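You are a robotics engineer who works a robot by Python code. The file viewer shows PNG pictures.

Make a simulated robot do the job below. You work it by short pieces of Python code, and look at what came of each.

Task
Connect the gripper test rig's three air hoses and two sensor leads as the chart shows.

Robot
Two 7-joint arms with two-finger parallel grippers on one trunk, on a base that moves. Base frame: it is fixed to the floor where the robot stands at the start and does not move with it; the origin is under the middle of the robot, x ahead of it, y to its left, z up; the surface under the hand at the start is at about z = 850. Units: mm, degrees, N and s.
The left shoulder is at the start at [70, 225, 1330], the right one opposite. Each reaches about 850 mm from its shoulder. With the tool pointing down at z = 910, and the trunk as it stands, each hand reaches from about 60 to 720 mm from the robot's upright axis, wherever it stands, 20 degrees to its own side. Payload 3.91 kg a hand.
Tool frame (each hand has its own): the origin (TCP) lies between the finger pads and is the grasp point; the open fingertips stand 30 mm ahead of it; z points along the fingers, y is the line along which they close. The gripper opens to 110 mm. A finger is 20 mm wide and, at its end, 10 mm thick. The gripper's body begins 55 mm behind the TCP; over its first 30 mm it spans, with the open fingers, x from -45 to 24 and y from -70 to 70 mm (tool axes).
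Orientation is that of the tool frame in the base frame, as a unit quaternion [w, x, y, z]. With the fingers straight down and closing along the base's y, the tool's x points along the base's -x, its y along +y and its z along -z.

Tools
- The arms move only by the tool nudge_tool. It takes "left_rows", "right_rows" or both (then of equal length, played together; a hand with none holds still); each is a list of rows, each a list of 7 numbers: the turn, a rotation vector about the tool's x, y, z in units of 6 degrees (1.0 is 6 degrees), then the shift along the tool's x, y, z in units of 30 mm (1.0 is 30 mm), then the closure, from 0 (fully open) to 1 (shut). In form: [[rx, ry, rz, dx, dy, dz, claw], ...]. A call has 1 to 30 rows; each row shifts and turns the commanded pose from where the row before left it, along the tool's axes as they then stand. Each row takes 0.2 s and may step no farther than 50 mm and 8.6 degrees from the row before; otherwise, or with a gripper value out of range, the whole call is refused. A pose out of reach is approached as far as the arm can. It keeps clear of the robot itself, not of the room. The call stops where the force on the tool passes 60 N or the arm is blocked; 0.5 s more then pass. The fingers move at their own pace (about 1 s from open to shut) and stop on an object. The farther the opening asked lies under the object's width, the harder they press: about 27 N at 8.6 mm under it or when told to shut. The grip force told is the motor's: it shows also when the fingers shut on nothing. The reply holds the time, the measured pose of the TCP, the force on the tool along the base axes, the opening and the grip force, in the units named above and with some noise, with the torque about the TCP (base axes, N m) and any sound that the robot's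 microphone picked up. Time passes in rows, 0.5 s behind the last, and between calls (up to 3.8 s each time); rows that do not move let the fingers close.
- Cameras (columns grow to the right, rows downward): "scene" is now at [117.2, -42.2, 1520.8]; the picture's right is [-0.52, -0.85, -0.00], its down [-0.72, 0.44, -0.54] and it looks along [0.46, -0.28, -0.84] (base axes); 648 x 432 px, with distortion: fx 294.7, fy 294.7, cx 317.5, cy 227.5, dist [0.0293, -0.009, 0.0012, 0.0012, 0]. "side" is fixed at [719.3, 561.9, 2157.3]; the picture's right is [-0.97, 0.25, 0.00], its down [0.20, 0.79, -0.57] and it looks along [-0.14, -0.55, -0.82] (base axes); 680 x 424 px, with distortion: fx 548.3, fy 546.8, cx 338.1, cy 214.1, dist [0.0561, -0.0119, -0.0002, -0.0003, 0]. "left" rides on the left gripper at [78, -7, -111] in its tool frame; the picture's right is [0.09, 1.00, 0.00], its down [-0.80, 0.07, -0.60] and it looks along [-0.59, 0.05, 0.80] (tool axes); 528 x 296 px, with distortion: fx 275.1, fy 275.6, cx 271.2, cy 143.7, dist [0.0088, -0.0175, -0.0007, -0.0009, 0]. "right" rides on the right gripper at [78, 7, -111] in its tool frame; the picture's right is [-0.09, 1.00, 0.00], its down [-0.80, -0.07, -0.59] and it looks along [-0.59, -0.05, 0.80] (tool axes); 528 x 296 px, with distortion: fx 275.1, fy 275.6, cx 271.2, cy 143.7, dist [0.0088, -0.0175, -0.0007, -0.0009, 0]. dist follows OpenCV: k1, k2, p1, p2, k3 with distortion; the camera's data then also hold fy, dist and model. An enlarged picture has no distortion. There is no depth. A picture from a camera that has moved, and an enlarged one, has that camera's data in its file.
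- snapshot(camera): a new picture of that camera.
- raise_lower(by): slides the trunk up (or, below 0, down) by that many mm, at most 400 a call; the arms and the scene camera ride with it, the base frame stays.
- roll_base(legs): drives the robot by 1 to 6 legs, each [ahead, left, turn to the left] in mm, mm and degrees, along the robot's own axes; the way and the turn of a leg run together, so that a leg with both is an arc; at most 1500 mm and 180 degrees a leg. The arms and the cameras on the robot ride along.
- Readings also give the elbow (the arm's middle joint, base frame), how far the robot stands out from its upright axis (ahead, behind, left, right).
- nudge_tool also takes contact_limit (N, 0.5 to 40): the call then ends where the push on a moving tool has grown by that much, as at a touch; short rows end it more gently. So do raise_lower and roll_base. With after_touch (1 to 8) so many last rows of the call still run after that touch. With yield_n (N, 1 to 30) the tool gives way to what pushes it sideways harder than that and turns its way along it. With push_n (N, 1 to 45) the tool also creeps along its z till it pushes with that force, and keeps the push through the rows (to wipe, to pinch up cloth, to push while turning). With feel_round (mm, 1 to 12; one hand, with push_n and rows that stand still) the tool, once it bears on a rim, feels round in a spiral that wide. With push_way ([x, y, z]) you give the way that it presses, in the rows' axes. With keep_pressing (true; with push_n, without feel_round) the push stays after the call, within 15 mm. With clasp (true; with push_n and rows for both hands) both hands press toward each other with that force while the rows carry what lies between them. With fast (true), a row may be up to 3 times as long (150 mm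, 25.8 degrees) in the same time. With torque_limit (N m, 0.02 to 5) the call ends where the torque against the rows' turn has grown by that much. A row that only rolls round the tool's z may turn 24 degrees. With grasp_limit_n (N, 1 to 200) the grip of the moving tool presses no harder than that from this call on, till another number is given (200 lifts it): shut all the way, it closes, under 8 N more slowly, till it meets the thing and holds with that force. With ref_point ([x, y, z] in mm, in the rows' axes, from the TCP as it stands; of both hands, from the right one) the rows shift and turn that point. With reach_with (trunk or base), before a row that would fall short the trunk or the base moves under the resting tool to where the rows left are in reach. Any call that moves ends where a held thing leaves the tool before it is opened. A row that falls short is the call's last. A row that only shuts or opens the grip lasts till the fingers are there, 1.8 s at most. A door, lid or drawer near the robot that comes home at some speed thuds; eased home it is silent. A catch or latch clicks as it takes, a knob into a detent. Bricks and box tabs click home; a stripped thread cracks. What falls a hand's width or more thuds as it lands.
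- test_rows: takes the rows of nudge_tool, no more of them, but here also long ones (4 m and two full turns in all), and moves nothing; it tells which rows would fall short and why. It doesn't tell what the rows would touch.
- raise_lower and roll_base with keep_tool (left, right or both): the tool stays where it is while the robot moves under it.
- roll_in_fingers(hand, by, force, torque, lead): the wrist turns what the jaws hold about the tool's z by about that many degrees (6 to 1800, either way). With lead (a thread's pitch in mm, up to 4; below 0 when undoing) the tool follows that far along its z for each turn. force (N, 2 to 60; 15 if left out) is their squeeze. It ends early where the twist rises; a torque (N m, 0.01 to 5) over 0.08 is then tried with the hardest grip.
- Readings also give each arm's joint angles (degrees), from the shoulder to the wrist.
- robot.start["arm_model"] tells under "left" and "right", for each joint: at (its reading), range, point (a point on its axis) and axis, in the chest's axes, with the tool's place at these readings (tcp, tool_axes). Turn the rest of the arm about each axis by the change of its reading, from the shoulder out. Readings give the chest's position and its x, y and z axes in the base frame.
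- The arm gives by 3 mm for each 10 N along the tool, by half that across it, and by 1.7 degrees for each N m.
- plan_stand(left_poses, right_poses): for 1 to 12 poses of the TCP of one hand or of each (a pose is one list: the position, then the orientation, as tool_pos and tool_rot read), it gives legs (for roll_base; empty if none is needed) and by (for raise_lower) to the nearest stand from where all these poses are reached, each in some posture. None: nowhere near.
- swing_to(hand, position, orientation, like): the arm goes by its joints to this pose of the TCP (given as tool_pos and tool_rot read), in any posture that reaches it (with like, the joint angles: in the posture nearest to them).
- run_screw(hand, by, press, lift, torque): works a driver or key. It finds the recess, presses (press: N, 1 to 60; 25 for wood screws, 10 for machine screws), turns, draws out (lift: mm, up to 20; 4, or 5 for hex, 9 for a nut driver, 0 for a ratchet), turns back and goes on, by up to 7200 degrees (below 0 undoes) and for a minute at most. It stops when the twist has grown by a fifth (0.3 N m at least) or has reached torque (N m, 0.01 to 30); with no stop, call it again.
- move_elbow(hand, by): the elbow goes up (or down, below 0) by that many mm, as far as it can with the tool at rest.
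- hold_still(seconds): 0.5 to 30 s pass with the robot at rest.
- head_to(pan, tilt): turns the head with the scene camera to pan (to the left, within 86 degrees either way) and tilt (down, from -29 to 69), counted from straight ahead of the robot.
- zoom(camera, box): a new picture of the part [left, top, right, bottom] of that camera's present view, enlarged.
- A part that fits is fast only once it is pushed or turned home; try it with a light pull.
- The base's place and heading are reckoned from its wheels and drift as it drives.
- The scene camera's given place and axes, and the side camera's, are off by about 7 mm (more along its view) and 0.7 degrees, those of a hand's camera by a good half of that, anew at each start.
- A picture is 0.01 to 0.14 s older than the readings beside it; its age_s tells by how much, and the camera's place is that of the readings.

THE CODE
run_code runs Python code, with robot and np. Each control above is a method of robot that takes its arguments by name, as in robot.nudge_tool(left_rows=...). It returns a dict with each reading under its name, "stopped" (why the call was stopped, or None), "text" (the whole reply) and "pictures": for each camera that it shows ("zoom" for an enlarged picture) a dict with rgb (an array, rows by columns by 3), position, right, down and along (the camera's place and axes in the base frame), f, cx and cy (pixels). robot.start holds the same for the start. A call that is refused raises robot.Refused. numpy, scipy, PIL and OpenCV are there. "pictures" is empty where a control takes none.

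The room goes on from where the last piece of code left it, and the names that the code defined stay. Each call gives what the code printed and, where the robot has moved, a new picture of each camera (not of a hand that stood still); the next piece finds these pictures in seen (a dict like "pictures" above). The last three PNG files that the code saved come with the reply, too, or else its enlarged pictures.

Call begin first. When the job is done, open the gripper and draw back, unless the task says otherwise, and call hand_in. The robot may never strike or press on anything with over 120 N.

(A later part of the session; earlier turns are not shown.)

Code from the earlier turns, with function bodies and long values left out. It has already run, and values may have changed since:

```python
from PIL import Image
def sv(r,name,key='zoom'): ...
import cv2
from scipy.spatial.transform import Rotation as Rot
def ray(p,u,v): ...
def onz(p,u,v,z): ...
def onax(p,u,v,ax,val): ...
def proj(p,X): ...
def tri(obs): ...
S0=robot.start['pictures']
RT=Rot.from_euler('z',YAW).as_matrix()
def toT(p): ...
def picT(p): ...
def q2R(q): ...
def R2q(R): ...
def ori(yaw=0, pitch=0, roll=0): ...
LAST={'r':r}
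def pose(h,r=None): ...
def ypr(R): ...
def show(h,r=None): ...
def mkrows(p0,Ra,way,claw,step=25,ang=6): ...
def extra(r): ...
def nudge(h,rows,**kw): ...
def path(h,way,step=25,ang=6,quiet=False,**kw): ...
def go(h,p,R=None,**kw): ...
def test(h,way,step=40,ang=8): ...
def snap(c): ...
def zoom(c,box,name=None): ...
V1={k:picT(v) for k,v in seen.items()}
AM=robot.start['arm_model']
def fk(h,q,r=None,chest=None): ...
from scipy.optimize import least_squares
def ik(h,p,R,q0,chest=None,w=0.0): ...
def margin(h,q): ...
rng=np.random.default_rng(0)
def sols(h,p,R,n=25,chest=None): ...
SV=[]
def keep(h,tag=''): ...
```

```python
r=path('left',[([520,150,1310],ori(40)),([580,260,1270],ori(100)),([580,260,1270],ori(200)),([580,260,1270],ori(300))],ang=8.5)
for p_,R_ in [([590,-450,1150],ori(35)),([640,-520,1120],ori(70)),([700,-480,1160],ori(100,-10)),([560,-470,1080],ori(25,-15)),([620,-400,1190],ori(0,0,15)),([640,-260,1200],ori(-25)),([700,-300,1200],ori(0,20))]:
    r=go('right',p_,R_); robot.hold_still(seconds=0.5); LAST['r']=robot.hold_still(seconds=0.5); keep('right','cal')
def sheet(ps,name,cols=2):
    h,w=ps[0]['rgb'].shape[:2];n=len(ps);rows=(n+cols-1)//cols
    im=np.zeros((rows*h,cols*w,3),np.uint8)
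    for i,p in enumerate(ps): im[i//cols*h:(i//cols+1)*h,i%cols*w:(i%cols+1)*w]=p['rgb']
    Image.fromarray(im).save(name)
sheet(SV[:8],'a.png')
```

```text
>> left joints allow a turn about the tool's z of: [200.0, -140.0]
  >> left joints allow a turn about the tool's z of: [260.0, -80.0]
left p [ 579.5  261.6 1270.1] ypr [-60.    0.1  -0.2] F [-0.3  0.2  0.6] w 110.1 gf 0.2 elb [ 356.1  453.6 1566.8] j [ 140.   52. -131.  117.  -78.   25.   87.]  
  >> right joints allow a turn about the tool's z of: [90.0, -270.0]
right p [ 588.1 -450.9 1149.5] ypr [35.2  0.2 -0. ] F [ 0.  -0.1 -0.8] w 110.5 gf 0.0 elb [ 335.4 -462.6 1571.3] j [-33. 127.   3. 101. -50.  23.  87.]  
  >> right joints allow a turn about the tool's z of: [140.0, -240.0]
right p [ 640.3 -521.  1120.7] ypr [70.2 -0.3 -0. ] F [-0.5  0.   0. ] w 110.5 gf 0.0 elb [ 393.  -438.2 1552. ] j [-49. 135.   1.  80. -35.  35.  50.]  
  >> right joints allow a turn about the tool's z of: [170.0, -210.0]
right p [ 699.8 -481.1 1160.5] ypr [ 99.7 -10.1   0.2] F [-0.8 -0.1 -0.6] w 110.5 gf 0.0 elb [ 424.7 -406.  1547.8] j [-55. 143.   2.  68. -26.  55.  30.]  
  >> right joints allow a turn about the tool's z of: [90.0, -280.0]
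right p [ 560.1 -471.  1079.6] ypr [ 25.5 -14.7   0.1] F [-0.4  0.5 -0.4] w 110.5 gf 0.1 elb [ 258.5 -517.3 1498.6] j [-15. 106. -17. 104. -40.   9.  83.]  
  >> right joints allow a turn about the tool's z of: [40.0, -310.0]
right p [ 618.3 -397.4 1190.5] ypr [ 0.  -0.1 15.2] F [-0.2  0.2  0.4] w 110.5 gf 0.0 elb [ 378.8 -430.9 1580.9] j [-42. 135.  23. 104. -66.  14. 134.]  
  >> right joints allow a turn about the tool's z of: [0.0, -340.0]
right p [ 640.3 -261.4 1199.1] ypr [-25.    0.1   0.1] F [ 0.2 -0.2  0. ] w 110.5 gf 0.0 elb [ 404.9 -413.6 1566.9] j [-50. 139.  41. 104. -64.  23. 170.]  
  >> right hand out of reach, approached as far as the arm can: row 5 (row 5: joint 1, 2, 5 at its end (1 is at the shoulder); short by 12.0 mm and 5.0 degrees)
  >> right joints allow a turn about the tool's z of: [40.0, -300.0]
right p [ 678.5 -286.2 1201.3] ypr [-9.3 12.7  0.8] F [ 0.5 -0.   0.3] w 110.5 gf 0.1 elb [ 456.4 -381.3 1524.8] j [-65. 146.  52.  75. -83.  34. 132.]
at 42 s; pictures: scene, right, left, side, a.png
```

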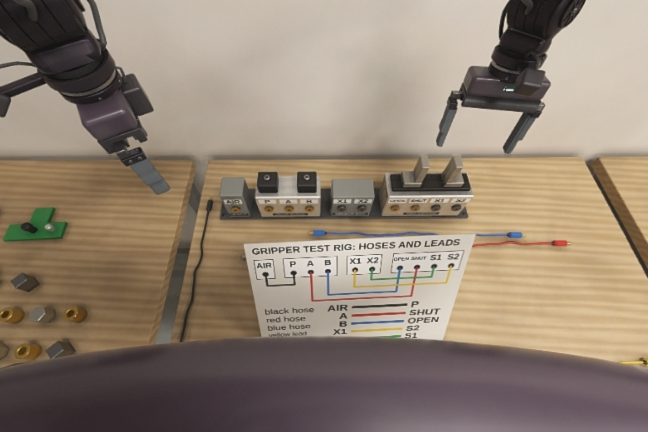

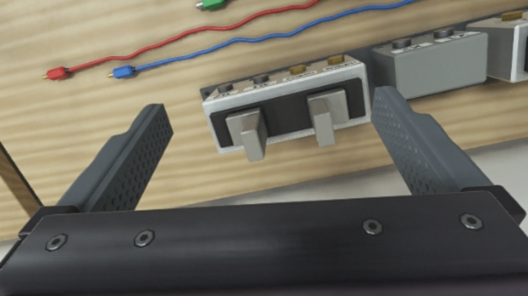

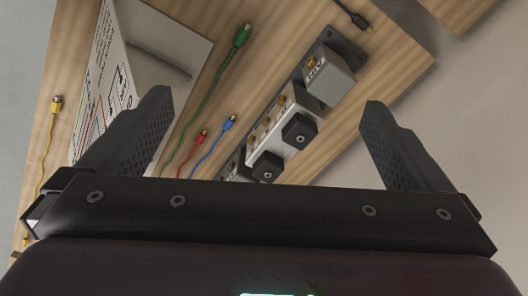

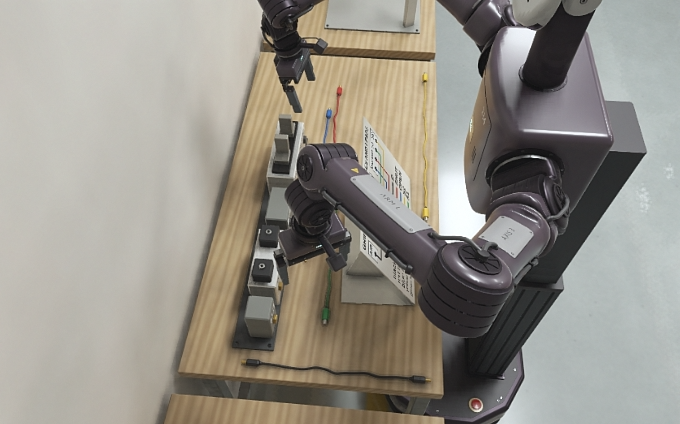

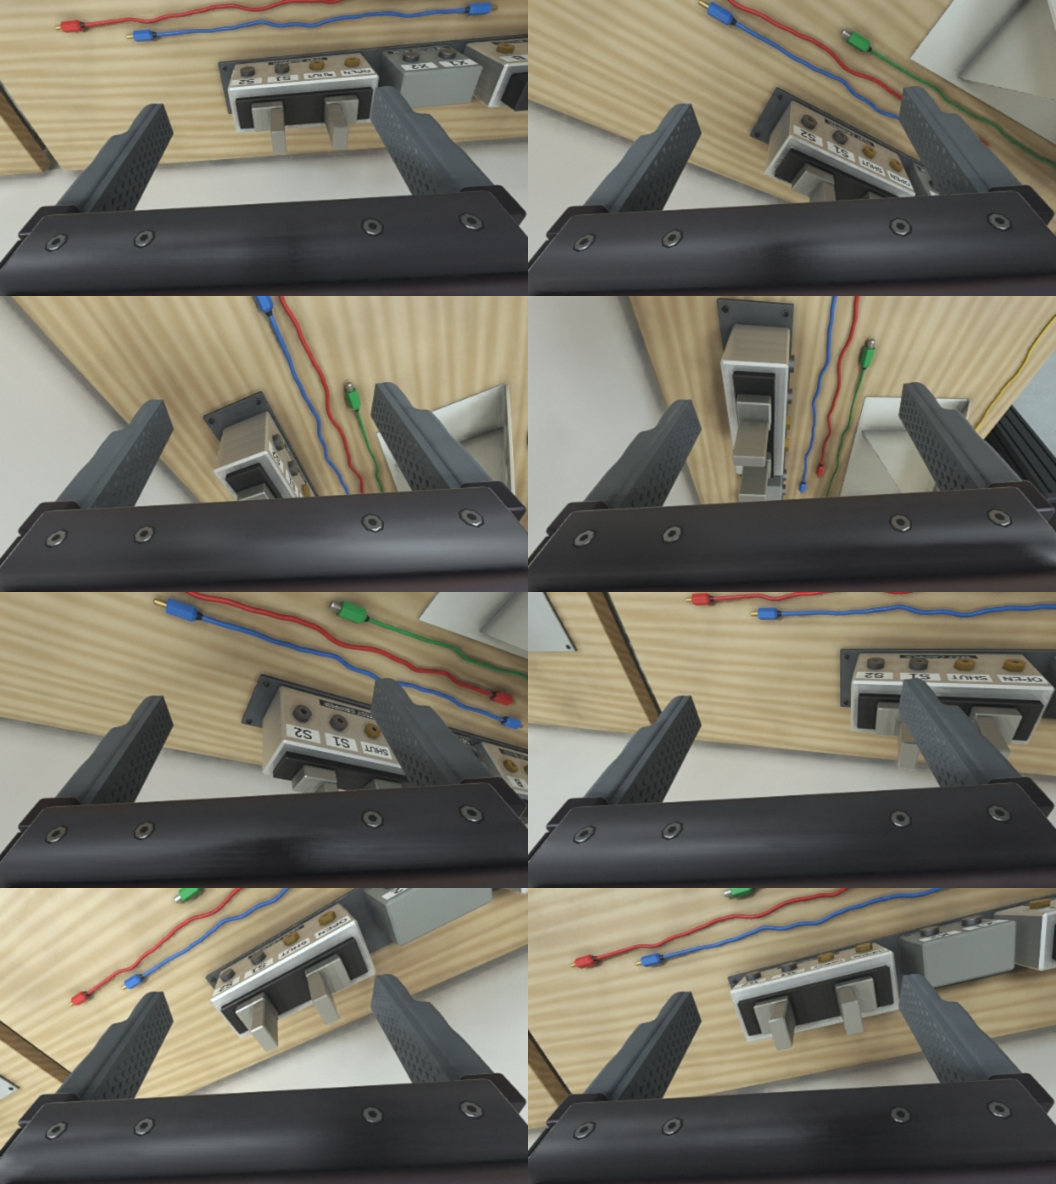

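```python
def colmask(rgb,c):
    hsv=cv2.cvtColor(rgb,cv2.COLOR_RGB2HSV).astype(int);H,S,V=hsv[...,0],hsv[...,1],hsv[...,2]
    if c=='blue': return (H>98)&(H<122)&(S>100)&(V>50)
    if c=='red': return ((H<7)|(H>170))&(S>130)&(V>50)
    if c=='green': return (H>50)&(H<88)&(S>100)&(V>30)
    if c=='yellow': return (H>20)&(H<33)&(S>165)&(V>90)
def blob(p,c,u,v,rad=22,up=4):
    im=cv2.resize(p['rgb'],None,fx=up,fy=up,interpolation=cv2.INTER_CUBIC)
    m=colmask(im,c).astype(np.uint8)
    m=cv2.morphologyEx(m,cv2.MORPH_CLOSE,np.ones((5,5),np.uint8))
    U,Vv=(u+.5)*up-.5,(v+.5)*up-.5
    dt=cv2.distanceTransform(m,cv2.DIST_L2,5)
    yy,xx=np.mgrid[:m.shape[0],:m.shape[1]];near=(xx-U)**2+(yy-Vv)**2<(rad*up)**2
    mx=(dt*near).max();k=int(mx*0.7)*2+1
    o=cv2.morphologyEx(m,cv2.MORPH_OPEN,cv2.getStructuringElement(cv2.MORPH_ELLIPSE,(k,k)))
    n,lab=cv2.connectedComponents(o);i=lab.flat[np.argmax(dt*near)]
    ys,xs=np.nonzero(lab==i)
    return (xs.mean()+.5)/up-.5,(ys.mean()+.5)/up-.5
def dark(p,u,v,rad=3):
    g=cv2.GaussianBlur(cv2.resize(p['rgb'].astype(np.float32).mean(2),None,fx=4,fy=4,interpolation=cv2.INTER_CUBIC),(0,0),3)
    U,Vv=int((u+.5)*4),int((v+.5)*4);R=rad*4
    s=g[Vv-R:Vv+R+1,U-R:U+R+1];j,i=np.unravel_index(s.argmin(),s.shape)
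    return (U-R+i+.5)/4-.5,(Vv-R+j+.5)/4-.5
OB={}
def add(n,i,uv): OB.setdefault(n,[]).append((i,*uv))
for n,c,L in [('blueR','blue',[(0,143,35),(1,191,14),(4,181,18),(5,239,21),(6,133,93),(7,124,72)]),('redR','red',[(0,70,26),(5,173,7),(6,80,110),(7,58,73)]),('greenR','green',[(1,331,42),(2,353,103),(3,339,59),(4,353,20)]),('blueL','blue',[(0,480,9),(3,275,191)]),('redL','red',[(3,292,175),(4,502,106)])]:
    for i,u,v in L: add(n,i,blob(SV[i],c,u,v,10))
for n,L in [('scr1',[(0,225,68),(1,251,97),(2,256,104),(3,257,18),(4,265,90),(5,319,65)]),('scr2',[(1,229,131),(2,213,121),(3,197,13),(4,250,126)]),('S2',[(0,247,70),(1,280,120),(4,302,120),(5,348,69),(6,226,85)]),('S1',[(0,282,67),(1,311,137),(4,340,129),(5,391,70),(6,257,68)]),('SHUT',[(0,317,63),(1,340,151),(4,375,138),(5,437,71),(6,291,50)]),('OPEN',[(0,351,60),(1,367,164),(5,486,71),(6,326,28)])]:
    for i,u,v in L: add(n,i,dark(SV[i],u,v))
def camfix(p,c):
    q=dict(p);R=p['tR'];D=R@Rot.from_rotvec(c[3:],degrees=True).as_matrix()@R.T
    q['position']=p['position']+R@c[:3]
    for k in('right','down','along'): q[k]=D@p[k]
    return q
def bundle(OB,views):
    names=list(OB);X0=np.array([tri([(views[i],u,v) for i,u,v in OB[n]])[0] for n in names])
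    def f(x):
        c=x[:6];X=x[6:].reshape(-1,3);res=[];cv={}
        for n,Xn in zip(names,X):
            for i,u,v in OB[n]:
                if i not in cv: cv[i]=camfix(views[i],c)
                res+=list(proj(cv[i],Xn)-[u,v])
        return np.r_[res,c[:3]/6,c[3:]/0.7]
    s=least_squares(f,np.r_[np.zeros(6),X0.ravel()],loss='soft_l1',f_scale=0.6)
    cov=np.linalg.inv(s.jac.T@s.jac)*0.25
    print('cam',np.round(s.x[:6],2).tolist(),'sd',np.round(np.sqrt(np.diag(cov))[:6],2).tolist(),'rms',np.sqrt((s.fun[:-6]**2).mean()))
    k=0
    for n,Xn in zip(names,s.x[6:].reshape(-1,3)):
        m=len(OB[n]);print(n,Xn,np.linalg.norm(s.fun[k:k+2*m].reshape(-1,2),axis=1));k+=2*m
    return s.x[:6],dict(zip(names,s.x[6:].reshape(-1,3)))
cR,XR=bundle(OB,SV)
```

```text
cam [-3.89, 2.13, 15.41, 0.08, -0.06, 0.05] sd [2.14, 1.29, 1.61, 0.16, 0.23, 0.17] rms 1.1851784000727916
blueR [ 641.  -539.1  857.8] [0.2 0.4 0.3 0.6 0.4 1. ]
redR [ 615.7 -649.1  859.1] [0.4 0.9 0.1 0.6]
greenR [ 580.3 -360.3  856.3] [0.6 0.3 0.6 0. ]
blueL [649.1   1.4 854.5] [0.1 0.2]
redL [614.8 -67.3 855.6] [0.9 0.3]
scr1 [ 708.2 -416.2  858.7] [0.3 0.7 0.4 0.3 0.3 0.2]
scr2 [ 790.  -417.6  858. ] [1.1 1.3 1.5 1. ]
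S2 [ 702.  -367.8  900.7] [1.4 3.  0.5 1.1 2.4]
S1 [ 702.6 -311.3  899.3] [1.4 2.9 0.8 0.7 3.2]
SHUT [ 699.  -260.7  903.1] [2.5 4.3 1.8 3.3 2.8]
OPEN [ 699.9 -204.5  901.1] [2.7 3.6 3.5 1.2]
at 42 s; pictures: none, as the robot has not moved
```

```python
r=go('right',[600,-600,1200],ori(10))
for m,q,e in sols('right',[600,-620,1150],ori(10),24)[:10]: print('  ',round(m),q,e)
zoom('right',[130,70,210,160],'a.png'); zoom('right',[340,60,420,150],'b.png')
```

```text
>> right joints allow a turn about the tool's z of: [100.0, -290.0]
right p [ 600.  -600.1 1200.4] ypr [9.9 0.1 0. ] F [0.8 0.2 0.6] w 110.5 gf 0.0 elb [ 333.  -477.8 1542.8] j [-38. 121.   9.  70. -66.  33.  81.]  
   17 [-48.8 124.2   3.7  65.8 -49.7  39.2  87.4] [ 361.6 -470.  1528.5]
   16 [-50.  122.4   7.9  64.6 -53.8  37.3  84.3] [ 358.7 -474.2 1521.5]
   15 [-51.  121.3  11.   63.7 -56.4  35.9  82.2] [ 356.8 -476.9 1516.6]
   14 [-52.1 120.1  14.2  62.8 -59.   34.4  80.3] [ 355.  -479.5 1511.6]
   3 [ 103.9   69.1 -117.9   53.   -80.9   12.9   63.7] [ 343.  -496.5 1452.5]
   3 [108.5  25.4 121.   61.7  61.9  32.5 169.2] [ 474.2 -367.  1505.6]
   3 [ 102.7   69.3 -115.9   52.7  -81.5   12.1   63.3] [ 342.9 -496.7 1450.5]
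   2 [  30.4   28.4   37.6   72.5    2.6 -113.1  -58.2] [ 364.9 -376.1 1217.2]
   2 [  31.8   27.    41.6   72.3   -8.9 -113.2  -50. ] [ 371.4 -370.7 1217.8]
   1 [107.2  25.1 119.3  60.9  64.2  30.9 171. ] [ 476.4 -365.6 1500.4]
at 46 s; pictures: scene, right, side, a.png, b.png
```

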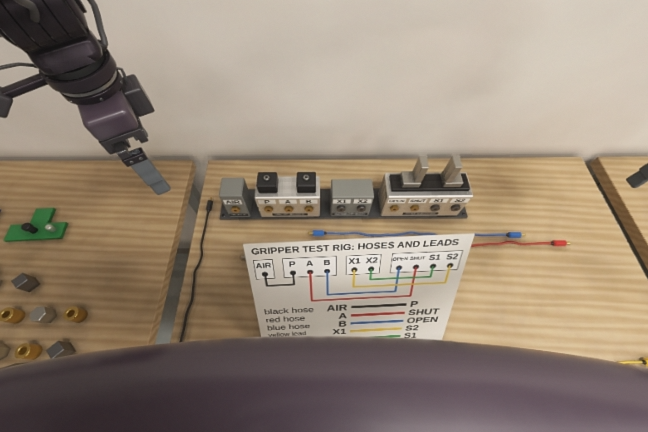

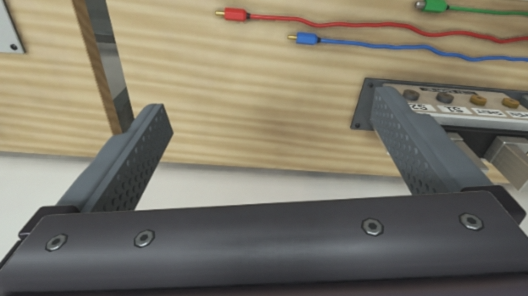

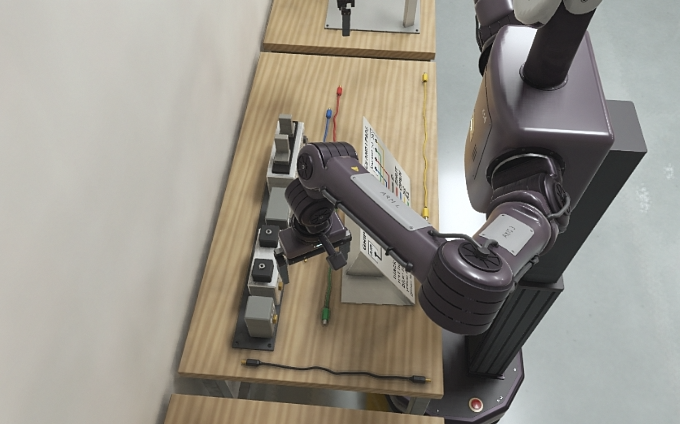

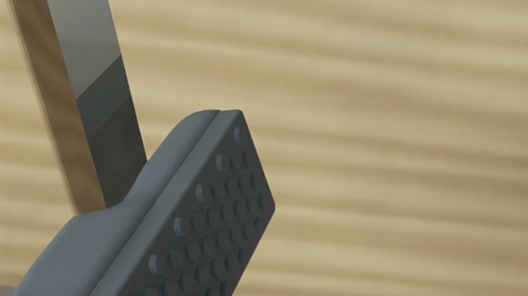

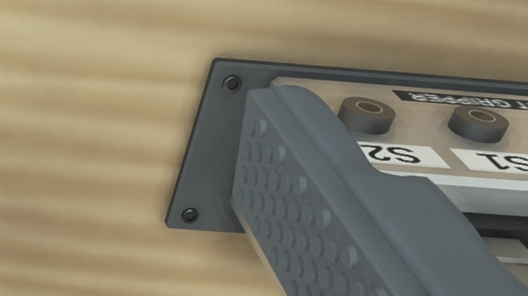

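```python
def swing(h,p,R,like):
    r=robot.swing_to(hand=h,position=[float(x) for x in RT@np.array(p,float)],orientation=[float(x) for x in R2q(RT@R)],like=[float(x) for x in like]);LAST['r']=r;extra(r);show(h);return r
def trunk(by,**kw):
    r=robot.raise_lower(by=by,**kw);LAST['r']=r;extra(r);print('chest',toT(r['chest position']),r['stopped']);return r
def still(s=0.5):
    LAST['r']=robot.hold_still(seconds=s);return LAST['r']
r=swing('right',[600,-620,1150],ori(10),[108,68,-125,54,-78,15,66])
r=go('right',[590,-520,1080],ori(10))
r=trunk(-60,keep_tool='both');show('left');show('right')
```

```text
right p [ 600.8 -620.5 1149.9] ypr [ 9.9  0.  -0. ] F [ 0.4 -0.6 -0.1] w 110.5 gf 0.0 elb [ 335.4 -502.8 1453.2] j [ 104.   70. -117.   55.  -82.   11.   64.]  
  >> right joints allow a turn about the tool's z of: [90.0, -260.0]
right p [ 588.8 -520.4 1082.5] ypr [ 9.9  0.  -0. ] F [1.4 0.7 0. ] w 110.5 gf 0.1 elb [ 309.9 -511.1 1432.7] j [  96.   76. -114.   81.  -72.    4.   85.]  
chest [ 154.4   -2.2 1377.8] None
left p [ 579.5  260.  1269.4] ypr [-60.1   0.1  -0.2] F [-0.1  0.7  0.8] w 110.1 gf 0.0 elb [ 344.1  443.7 1539.8] j [ 145.   50. -129.  114.  -84.   32.   84.]  
right p [ 588.7 -520.2 1082. ] ypr [ 9.9  0.  -0. ] F [0.8 0.1 0.2] w 110.5 gf 0.1 elb [ 301.2 -516.  1390.6] j [ 102.   78. -110.   83.  -82.    4.   84.]
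at 55 s; pictures: scene, right, side
```

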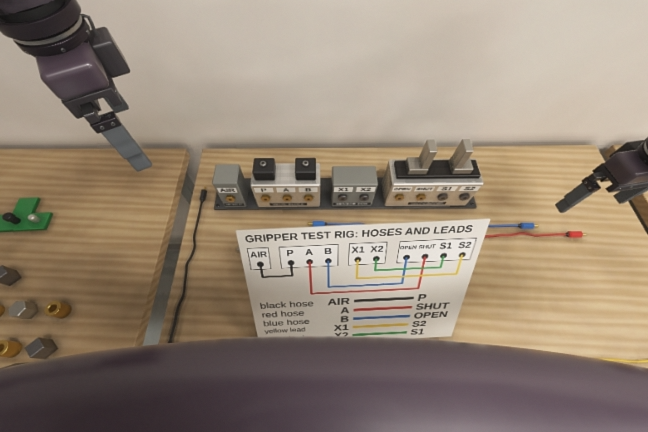

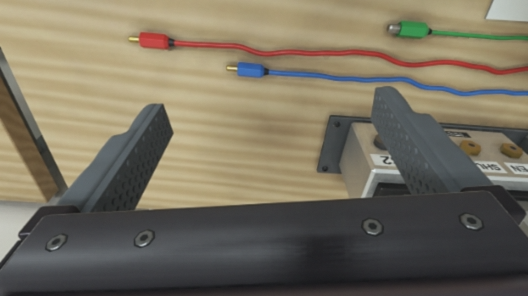

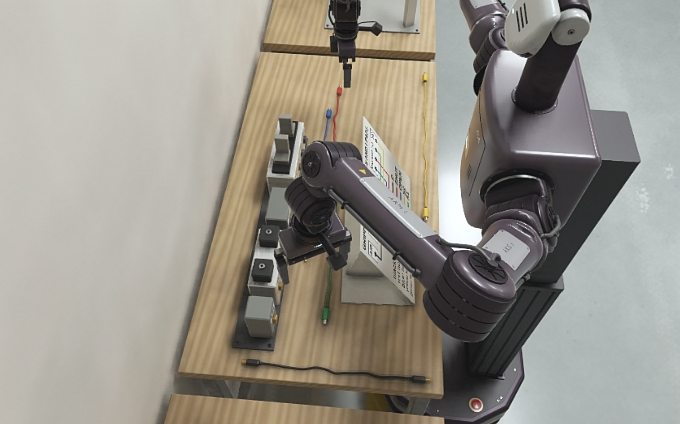

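```python
def zk(h,box,name=None,tag=''):
    p=zoom(h,box,name);p['tp'],p['tR']=pose(h);p['h']=h;p['tag']=tag;SV.append(p);return p
def zat(h,X,w,name=None,c=None):
    p=snap(h);p['tp'],p['tR']=pose(h)
    if c is not None:p=camfix(p,c)
    u,v=proj(p,X);hh=w*296/528
    u=min(max(u,w/2),528-w/2);v=min(max(v,hh/2),296-hh/2)
    q=zk(h,[u-w/2,v-hh/2,u+w/2,v+hh/2],name);print('view',len(SV)-1);return q
r=go('right',[610,-440,940],ori(30,-25));still();keep('right')
zat('right',[702,-340,902],150,'a.png',cR)
r=go('right',[570,-450,930],ori(80,-15));still();keep('right')
zat('right',[580,-365,857],90,'b.png',cR)
zat('right',[702,-340,902],200,'c.png',cR)
```

```text
>> right joints allow a turn about the tool's z of: [100.0, -240.0]
right p [ 609.7 -442.2  938.3] ypr [ 30.1 -24.9   0. ] F [0.7 0.5 0.5] w 110.5 gf 0.0 elb [ 283.7 -519.8 1356.9] j [  79.   81. -116.   92.  -29.    5.   71.]  
view 9
  >> right joints allow a turn about the tool's z of: [150.0, -200.0]
right p [ 568.4 -449.   931.2] ypr [ 80.1 -15.2  -0.1] F [0.1 0.6 0.6] w 110.5 gf 0.0 elb [ 318.9 -509.6 1360.7] j [  91.   73. -128.   84.  -47.   18.   23.]  
view 11
view 12
at 61 s; pictures: scene, right, side, a.png, b.png, c.png
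```

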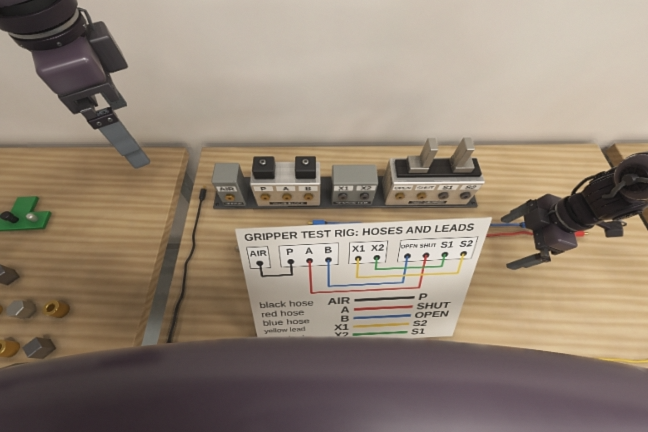

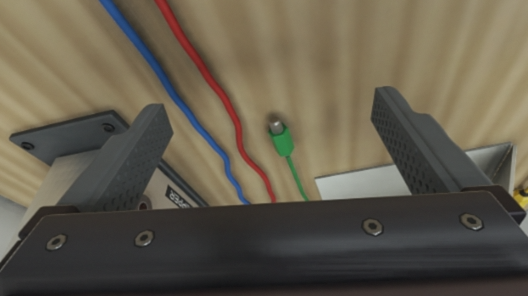

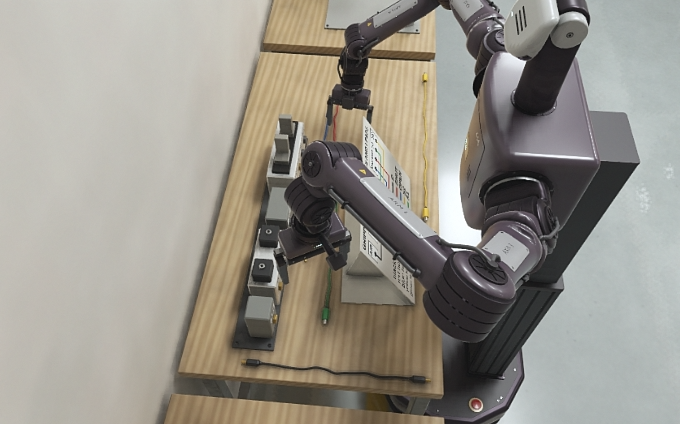

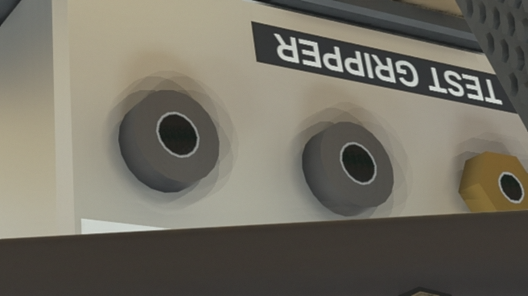

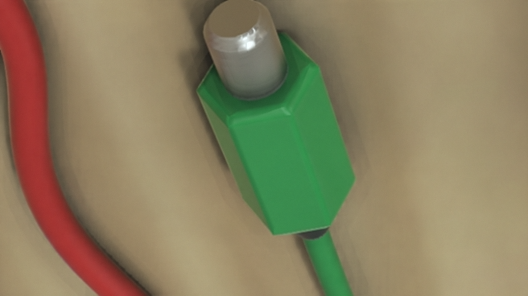

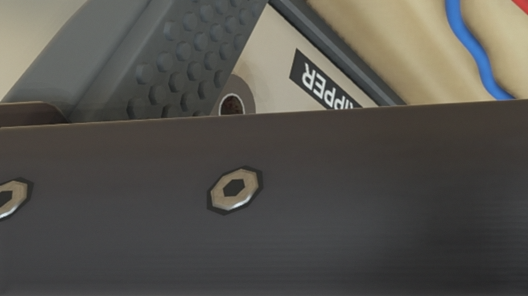

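```python
r=go('right',[590,-460,980],ori(50,-20),quiet=True)
ims=[]
for p_,R_,X,w in [([690,-480,990],ori(70,-20),[702,-340,905],170),([630,-420,960],ori(25,-35),[702,-320,905],230),([645,-385,990],ori(0,-10),[702,-340,905],170),([660,-345,1130],ori(-10,0),[702,-290,905],200)]:
    r=go('right',p_,R_);still(1);keep('right');ims.append(zat('right',X,w,None,cR))
sheet(ims,'a.png')
```

```text
>> right joints allow a turn about the tool's z of: [120.0, -220.0]
  >> right joints allow a turn about the tool's z of: [170.0, -210.0]
right p [ 689.  -479.8  991.7] ypr [ 70.1 -20.   -0. ] F [-0.1 -0.3 -0.7] w 110.5 gf 0.0 elb [ 392.5 -466.1 1362.1] j [  90.   57. -123.   55.  -53.   36.   27.]  
view 14
  >> right joints allow a turn about the tool's z of: [90.0, -250.0]
right p [ 628.  -420.4  959.7] ypr [ 25.3 -35.   -0.1] F [-0.8  0.2  0.2] w 110.5 gf 0.1 elb [ 263.1 -520.  1351.4] j [  72.   84. -109.   97.  -19.    3.   75.]  
view 16
  >> right joints allow a turn about the tool's z of: [60.0, -290.0]
right p [ 646.  -384.4  992. ] ypr [ -0.3 -10.3   0.1] F [0.7 0.2 0.4] w 110.5 gf 0.0 elb [ 351.5 -493.6 1353.9] j [  82.   67. -103.   93.  -60.   -9.  114.]  
view 18
  >> right joints allow a turn about the tool's z of: [40.0, -310.0]
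right p [ 660.  -344.8 1129.4] ypr [-10.1   0.2   0.2] F [ 1.2 -0.1 -0.8] w 110.5 gf 0.1 elb [ 396.3 -464.8 1419. ] j [ 107.   56. -110.   90.  -84.    9.  132.]  
view 20
at 74 s; pictures: scene, right, side, a.png
```

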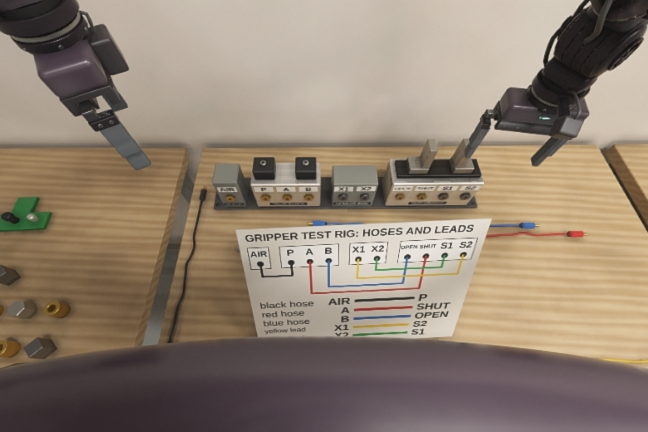

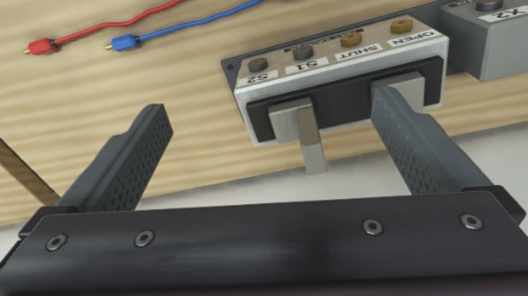

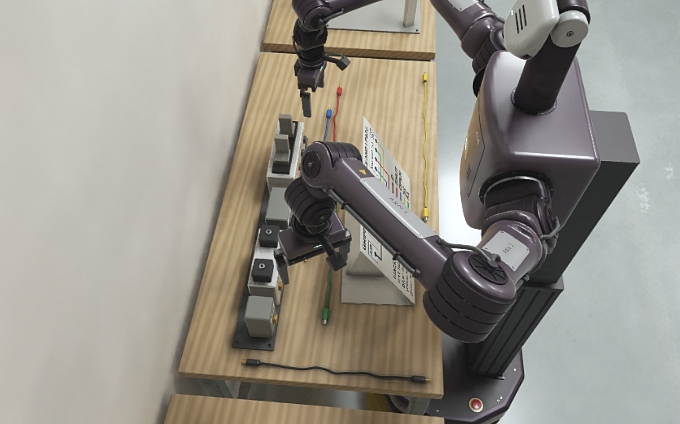

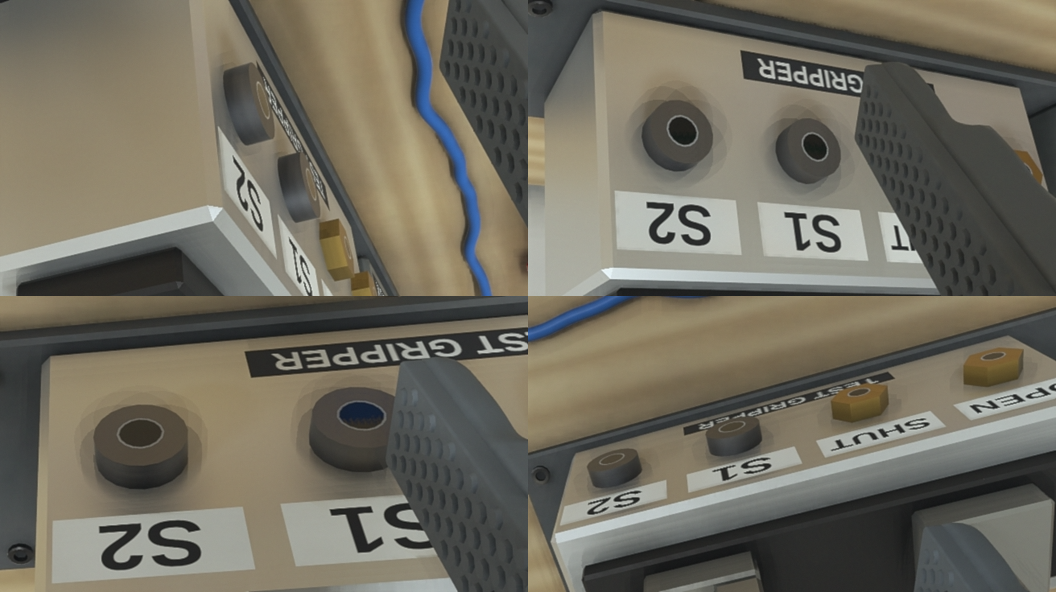

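```python
for n in('S2','S1','SHUT','OPEN'): OB.pop(n)
for n,L in dict(S2=[(9,177.5,134),(14,263,98),(16,154,130),(18,140,136),(20,83,162),(12,232,105)],S1=[(9,358,163.5),(14,311,182),(16,286,147),(18,362,116),(20,202,130)],SHUT=[(9,511,187),(20,329,96)],corner=[(14,216,207),(16,81,269),(20,26,244)],scr1=[(16,12,6)],scr2=[(18,21,256),(20,12,177)]).items():
    for i,u,v in L: add(n,i,(u,v))
def bundle(OB,views):
    names=list(OB);X0=np.array([tri([(views[i],u,v) for i,u,v in OB[n]])[0] for n in names])
    def f(x):
        c=x[:6];X=x[6:].reshape(-1,3);res=[];cv={}
        for n,Xn in zip(names,X):
            for i,u,v in OB[n]:
                if i not in cv: cv[i]=camfix(views[i],c)
                res+=list((proj(cv[i],Xn)-[u,v])*(275/views[i]['f'])**0.8)
        return np.r_[res,c[:3]/16,c[3:]/1.2]
    s=least_squares(f,np.r_[np.zeros(6),X0.ravel()],loss='soft_l1',f_scale=0.6)
    cov=np.linalg.inv(s.jac.T@s.jac)*0.25
    print('cam',np.round(s.x[:6],2).tolist(),'sd',np.round(np.sqrt(np.diag(cov))[:6],2).tolist(),'rms',np.sqrt((s.fun[:-6]**2).mean()))
    k=0
    for n,Xn in zip(names,s.x[6:].reshape(-1,3)):
        m=len(OB[n]);print(n,Xn,np.linalg.norm(s.fun[k:k+2*m].reshape(-1,2),axis=1));k+=2*m
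    return s.x[:6],dict(zip(names,s.x[6:].reshape(-1,3)))
cR,XR=bundle(OB,SV)
def intool(p,c):
    q=camfix(p,c);R=p['tR'];o=dict(q);o['position']=R.T@(q['position']-p['tp'])
    for k in('right','down','along'):o[k]=R.T@q[k]
    return o
pt=intool(SV[8],cR);print(pt['position'])
for u,v in[(163,104),(173.5,133),(375.5,88),(371,121)]: print(onax(pt,u,v,2,30))
print(onax(camfix(SV[20],cR),464,60,0,XR['S2'][0]-1))
```

```text
cam [-2.74, 1.38, 11.5, 0.1, 0.06, -0.51] sd [0.84, 0.7, 1.45, 0.09, 0.13, 0.15] rms 6.598227773523381
blueR [ 641.6 -540.4  857.5] [0.3 0.3 0.3 0.6 0.2 0.6]
redR [ 617.6 -653.1  857.1] [0.4 0.3 0.5 0.5]
greenR [ 578.5 -360.2  855.1] [0.4 0.9 0.8 0.3]
blueL [644.9   5.4 852.4] [0.1 0.1]
redL [610.5 -63.2 853.7] [1.3 0.4]
scr1 [ 708.5 -416.   857. ] [0.2 0.3 0.7 0.3 1.  0.9 0.4]
scr2 [ 790.8 -416.4  856.5] [ 1.   0.8  1.1  1.3  0.3 63.7]
S2 [ 693.1 -370.8  907. ] [0.4 0.9 1.  0.5 0.4 4.3]
S1 [ 692.1 -315.8  907.4] [0.6 0.5 0.5 1.  0.5]
SHUT [ 692.  -260.6  906.7] [0.1 0.2]
corner [ 703.3 -395.1  954.8] [0.2 0.3 1.6]
[ 76.2   8.7 -99.4]
[ 11.6 -54.4  30. ]
[ -6.9 -54.3  30. ]
[12. 56. 30.]
[-7.6 56.3 30. ]
[ 692.1 -204.6  904.8]
at 74 s; pictures: none, as the robot has not moved
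```

```python
OB['scr2']=[o for o in OB['scr2'] if o[0]!=20];add('scr1',20,(12,177));OB['S2']=[o for o in OB['S2'] if o[0]!=12]
def bundle(OB,views,fing=None,fv=None,fixed={}):
    names=list(OB);X0=np.array([tri([(views[i],u,v) for i,u,v in OB[n]])[0] for n in names])
    def f(x):
        c=x[:6];X=x[6:].reshape(-1,3);res=[];cv={}
        for n,Xn in zip(names,X):
            for i,u,v in OB[n]:
                if i not in cv: cv[i]=camfix(views[i],c)
                res+=list((proj(cv[i],Xn)-[u,v])*(275/views[i]['f'])**0.8)
        if fing:
            pt=intool(fv,c)
            for P,uv in fing: res+=list((proj(pt,P)-uv)*0.7)
        return np.r_[res,c[:3]/16,c[3:]/1.2]
    s=least_squares(f,np.r_[np.zeros(6),X0.ravel()],loss='soft_l1',f_scale=0.6)
    cov=np.linalg.inv(s.jac.T@s.jac)*0.25
    print('cam',np.round(s.x[:6],2).tolist(),'sd',np.round(np.sqrt(np.diag(cov))[:6],2).tolist(),'rms',np.sqrt((s.fun[:-6]**2).mean()))
    k=0
    for n,Xn in zip(names,s.x[6:].reshape(-1,3)):
        m=len(OB[n]);print(n,Xn,np.linalg.norm(s.fun[k:k+2*m].reshape(-1,2),axis=1));k+=2*m
    print('fing',s.fun[k:-6])
    return s.x[:6],dict(zip(names,s.x[6:].reshape(-1,3)))
FR=[([9.7,-55.2,30],(163,104)),([-9.7,-55.2,30],(173.5,133)),([9.7,55.2,30],(375.5,88)),([-9.7,55.2,30],(371,121))]
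cR,XR=bundle(OB,SV,FR,SV[8])
r=go('right',[590,-520,1080],ori(0),quiet=True)
ims=[]
n0=len(SV)
for p_,R_,X,w in [([620,230,1170],ori(-20,0),[690,160,905],240),([620,290,1000],ori(-30,-25),[690,200,905],220),([630,280,960],ori(-10,-30),[690,220,905],260),([680,380,1000],ori(-65,-20),[690,180,905],170)]:
    r=go('left',p_,R_);still(1);ims.append(keep('left'));ims.append(zat('left',X,w))
sheet(ims,'a.png')
```

```text
cam [-5.43, 0.6, 11.04, 0.04, 0.32, -0.46] sd [0.39, 0.37, 0.5, 0.08, 0.08, 0.12] rms 0.4793071195933017
blueR [ 641.9 -540.1  858.9] [0.3 0.3 0.6 0.5 0.2 0.8]
redR [ 617.8 -653.6  856.6] [0.4 0.2 0.3 0.6]
greenR [ 579.4 -360.6  856.6] [0.4 0.8 0.6 0.2]
blueL [646.    5.9 851.2] [0.  0.1]
redL [611.6 -64.6 854.7] [1.6 0.4]
scr1 [ 708.4 -416.3  859.1] [0.2 0.3 0.6 0.6 0.7 0.9 0.4 0.2]
scr2 [ 791.4 -416.6  857.2] [0.9 0.6 1.5 1.2 0.4]
S2 [ 693.6 -371.3  908.9] [1.2 0.9 0.7 0.8 0.5]
S1 [ 692.9 -316.8  908.8] [0.8 0.7 0.7 0.7 0.4]
SHUT [ 693.  -261.6  907.7] [0.1 0.1]
corner [ 704.1 -395.4  956.2] [0.2 0.5 1.5]
fing [-0.1 -0.2  0.1  0.8 -0.3  0.1 -0.6 -0.1]
  >> right joints allow a turn about the tool's z of: [70.0, -270.0]
  >> left joints allow a turn about the tool's z of: [300.0, -40.0]
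left p [ 620.2  230.7 1172.6] ypr [-20.    0.   -0.1] F [-0.2  0.2  0. ] w 110.1 gf 0.2 elb [ 406.3  420.6 1511.1] j [ 129.   44. -130.  108.  -71.   22.  129.]  
view 22
  >> left joints allow a turn about the tool's z of: [270.0, -80.0]
left p [ 617.6  289.8 1001.3] ypr [-29.7 -25.    0.3] F [ 0.8 -0.7  0.4] w 110.1 gf 0.1 elb [ 320.8  509.2 1374.8] j [  96.   74. -124.  112.  -38.  -10.   92.]  
view 24
  >> left joints allow a turn about the tool's z of: [290.0, -70.0]
left p [631.2 279.9 958.2] ypr [-10.  -30.2  -0. ] F [-0.1 -0.1  0.1] w 110.1 gf 0.0 elb [ 346.7  495.4 1352.6] j [  85.   68. -123.  111.  -25.  -27.  108.]  
view 26
  >> left joints allow a turn about the tool's z of: [230.0, -130.0]
left p [680.  379.5 999.8] ypr [-65.  -19.8   0.2] F [0.  0.8 1.1] w 110.1 gf 0.1 elb [ 379.1  482.  1381.9] j [  97.   62. -125.   80.  -47.   22.   48.]  
view 28
at 89 s; pictures: scene, right, left, side, a.png
```

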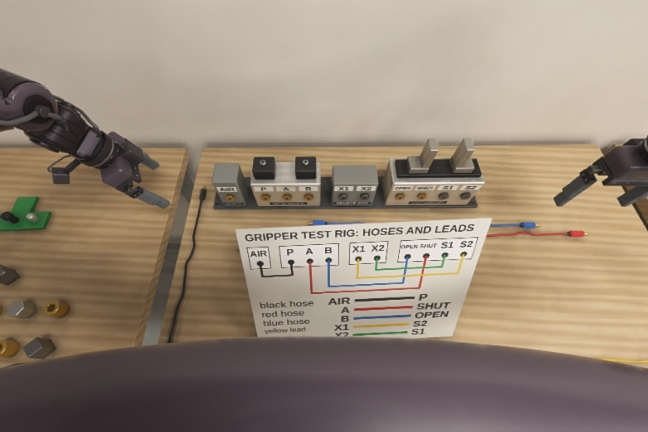

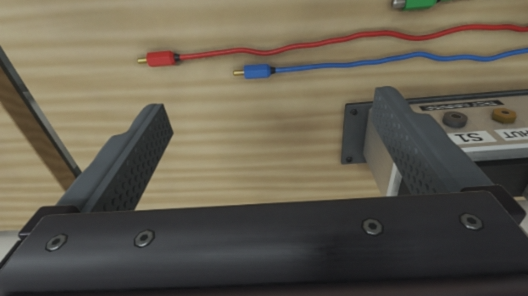

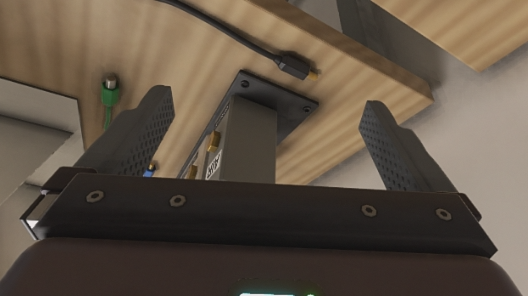

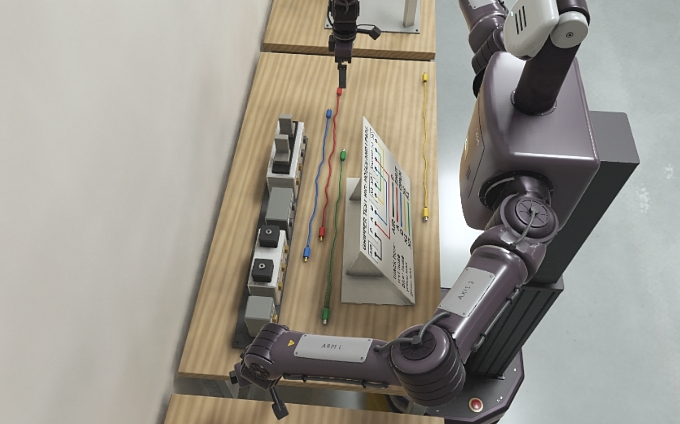

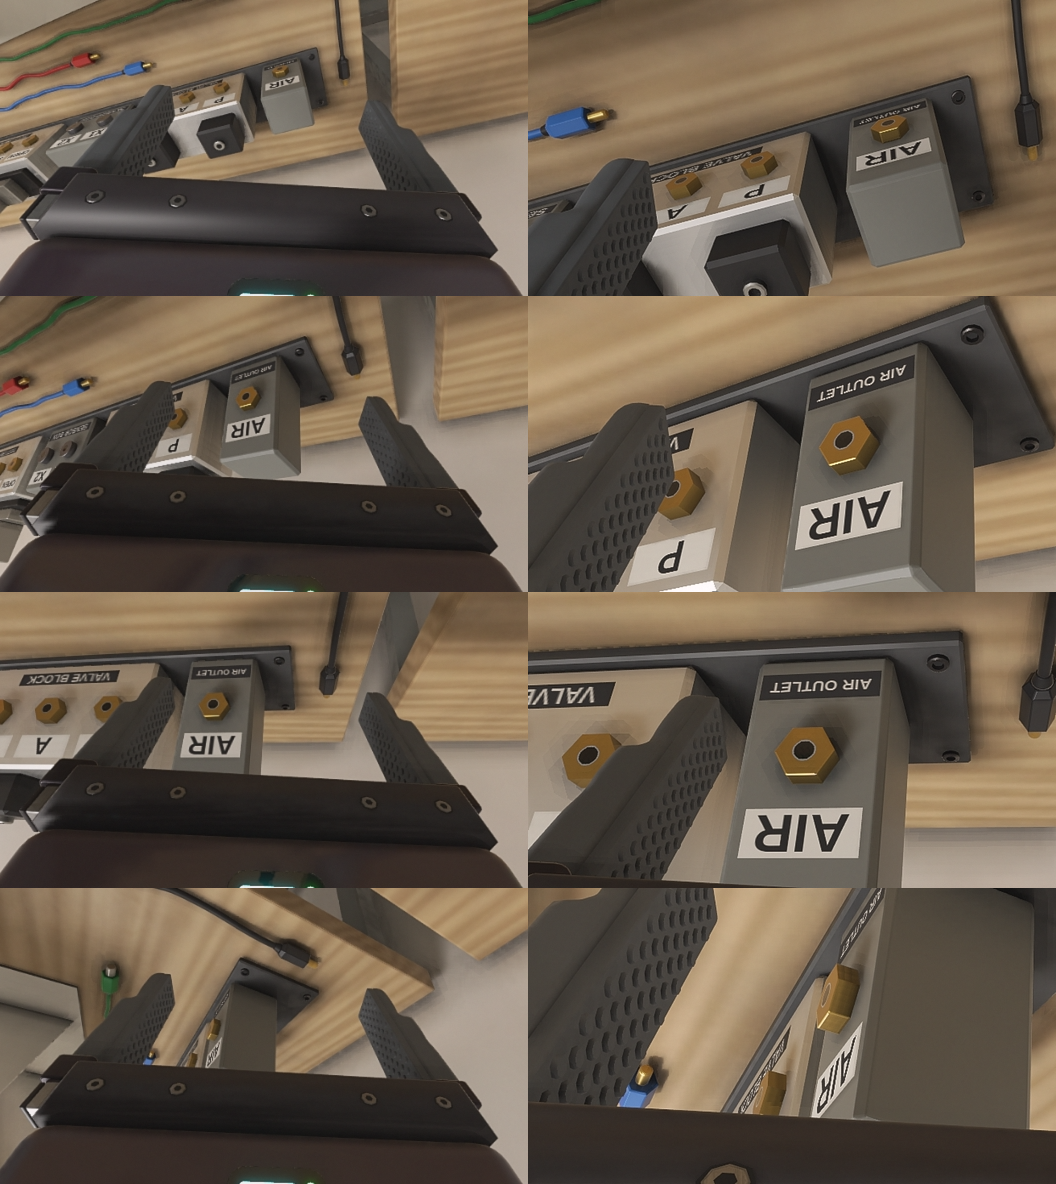

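```python
OBR=OB;OB={}
for n,L in dict(AIR=[(22,360,123),(24,316,143),(26,275,157),(28,297,108)],P=[(22,230,159),(24,144,192),(26,60,161)],A=[(22,155,180),(25,47,115)],scrA=[(22,430,97),(24,444,38),(26,410,70),(27,245,84)],scrB=[(22,450,196),(24,501,148),(26,422,163),(27,307,108)]).items():
    for i,u,v in L: add(n,i,(u,v))
for i,u,v in[(21,134,69),(23,75,91)]: add('blueL',i,blob(SV[i],'blue',u,v,8))
FL=[([9.7,-55.2,30],(171,86)),([-9.7,-55.2,30],(174.5,117)),([9.7,55.2,30],(366.5,101)),([-9.7,55.2,30],(358.5,131))]
cL,XL=bundle(OB,SV,FL,SV[21]);OBL=OB
CC={'left':cL,'right':cR}
def cf(p): return camfix(p,CC[p['h']])
print('coil nut',tri([(cf(SV[22]),227,290),(V1['side'],262,266)]))
print('air top corner',tri([(cf(SV[22]),426,177),(cf(SV[24]),390,272),(cf(SV[28]),333,229)]))
print('black plug',tri([(cf(SV[22]),501,125),(cf(SV[26]),509,115),(cf(SV[27]),293,66),(cf(SV[23]),351,64)]))
print('green L',tri([(cf(SV[27]),110,95),(V1['side'],326,314)]))
Image.fromarray(cv2.resize(SV[3]['rgb'][0:220,150:400],None,fx=4,fy=4,interpolation=cv2.INTER_CUBIC)).save('a.png')
Image.fromarray(cv2.resize(SV[0]['rgb'][20:170,200:450],None,fx=4,fy=4,interpolation=cv2.INTER_CUBIC)).save('b.png')
```

```text
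cam [-0.5, 1.51, 0.88, -0.03, -0.02, 0.21] sd [0.54, 0.58, 0.74, 0.14, 0.15, 0.24] rms 0.5765609099967949
AIR [688.4 226.5 910.4] [0.5 0.8 1.4 1.6]
P [689.6 137.2 909.4] [0.2 1.6 0.5]
A [690.2  83.  909.5] [0.2 0.1]
scrA [703.2 275.1 859.2] [0.7 0.6 0.9 1.1]
scrB [785.1 275.9 858. ] [0.8 1.2 0.4 0.1]
blueL [645.3   2.  864. ] [0.2 0.1]
fing [-0.1  0.2  0.5 -0.2  1.   0.4  0.  -0.7]
coil nut (array([731.3, 134.8, 995.7]), array([2.8, 2.8]))
air top corner (array([700.9, 256.8, 969.1]), array([4.5, 2.2, 2.6]))
black plug (array([735.8, 320.3, 859. ]), array([0.2, 1.2, 1. , 0.6]))
green L (array([575. , 188.8, 867.3]), array([3.8, 3.8]))
at 89 s; pictures: a.png, b.png
```

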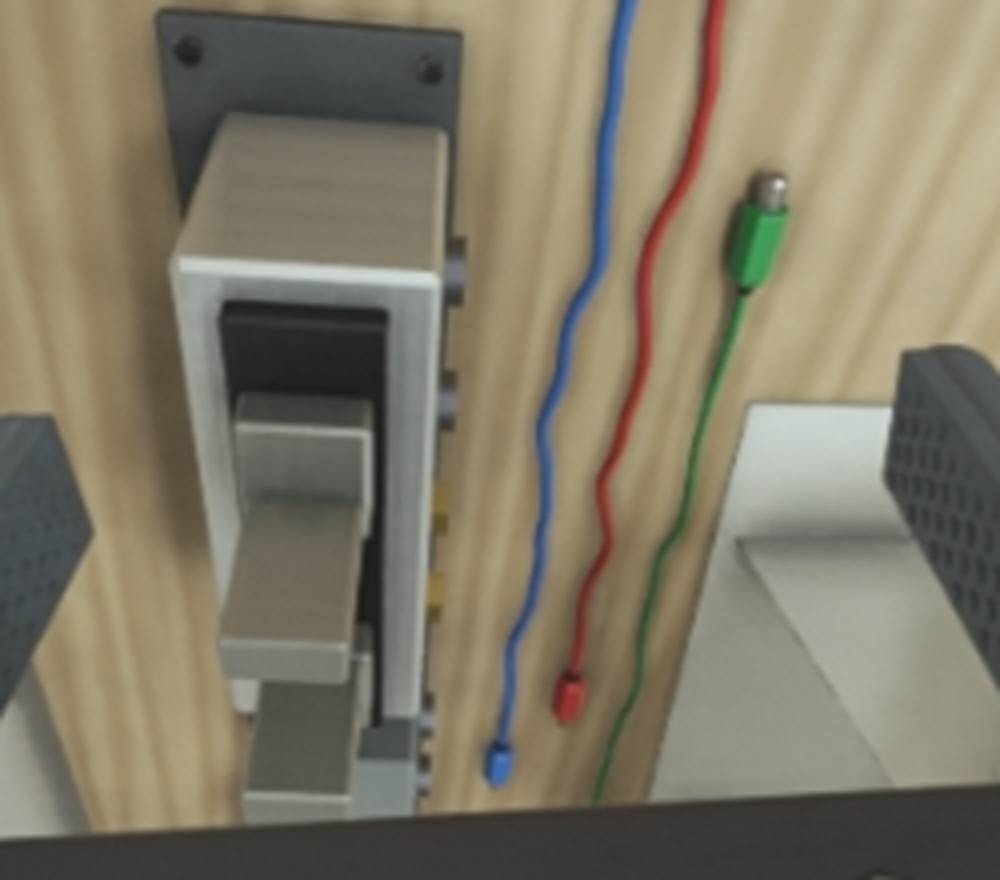

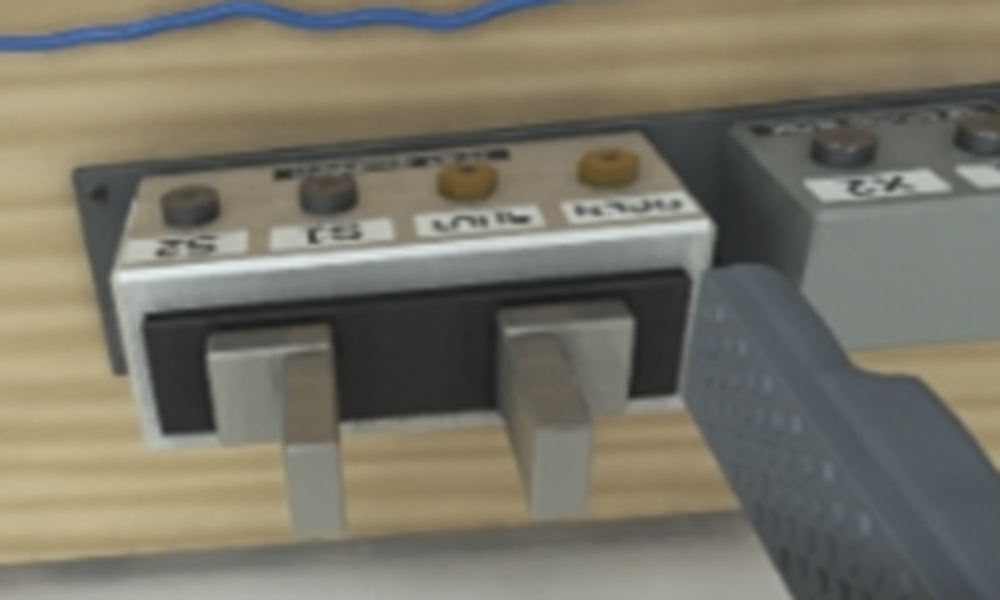

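```python
Image.fromarray(cv2.resize(S0['scene']['rgb'][320:432,60:330],None,fx=4,fy=4,interpolation=cv2.INTER_CUBIC)).save('a.png')
r=go('left',[620,330,1050],ori(-90,-35));still();pl=keep('left');print(len(SV)-1)
r=go('right',[600,-520,1000],ori(0,0));still()
z=zat('left',[570,-200,1020],330,'b.png',cL)
r=robot.head_to(pan=-50,tilt=50);LAST['r']=r
zsc=zoom('scene',[230,100,430,300],'c.png')
pt=intool(SV[21],cL)
for u,v in[(75,175),(452,192)]: print(onax(pt,u,v,2,-55),onax(pt,u,v,0,12))
```

```text
>> left joints allow a turn about the tool's z of: [200.0, -150.0]
left p [ 621.   328.  1051.2] ypr [-90.4 -35.2  -0.2] F [ 1.1 -0.2 -0.1] w 110.1 gf 0.1 elb [ 340.5  501.4 1388.8] j [ 104.   70. -126.   90.  -53.   37.   25.]  
29
  >> right joints allow a turn about the tool's z of: [80.0, -270.0]
right p [ 599.8 -520.  1000.6] ypr [ 0.1  0.1 -0.1] F [ 0.9 -0.1 -0.5] w 110.5 gf 0.0 elb [ 333.5 -503.9 1383. ] j [ 100.   71. -126.   77.  -65.    9.   97.]  
view 30
[ 23.1 -54.7 -55. ] [ 12.  -64.4 -44.1]
[ 25.4  50.7 -55. ] [ 12.   64.9 -41.2]
at 94 s; pictures: scene, right, left, side, a.png, b.png, c.png
```

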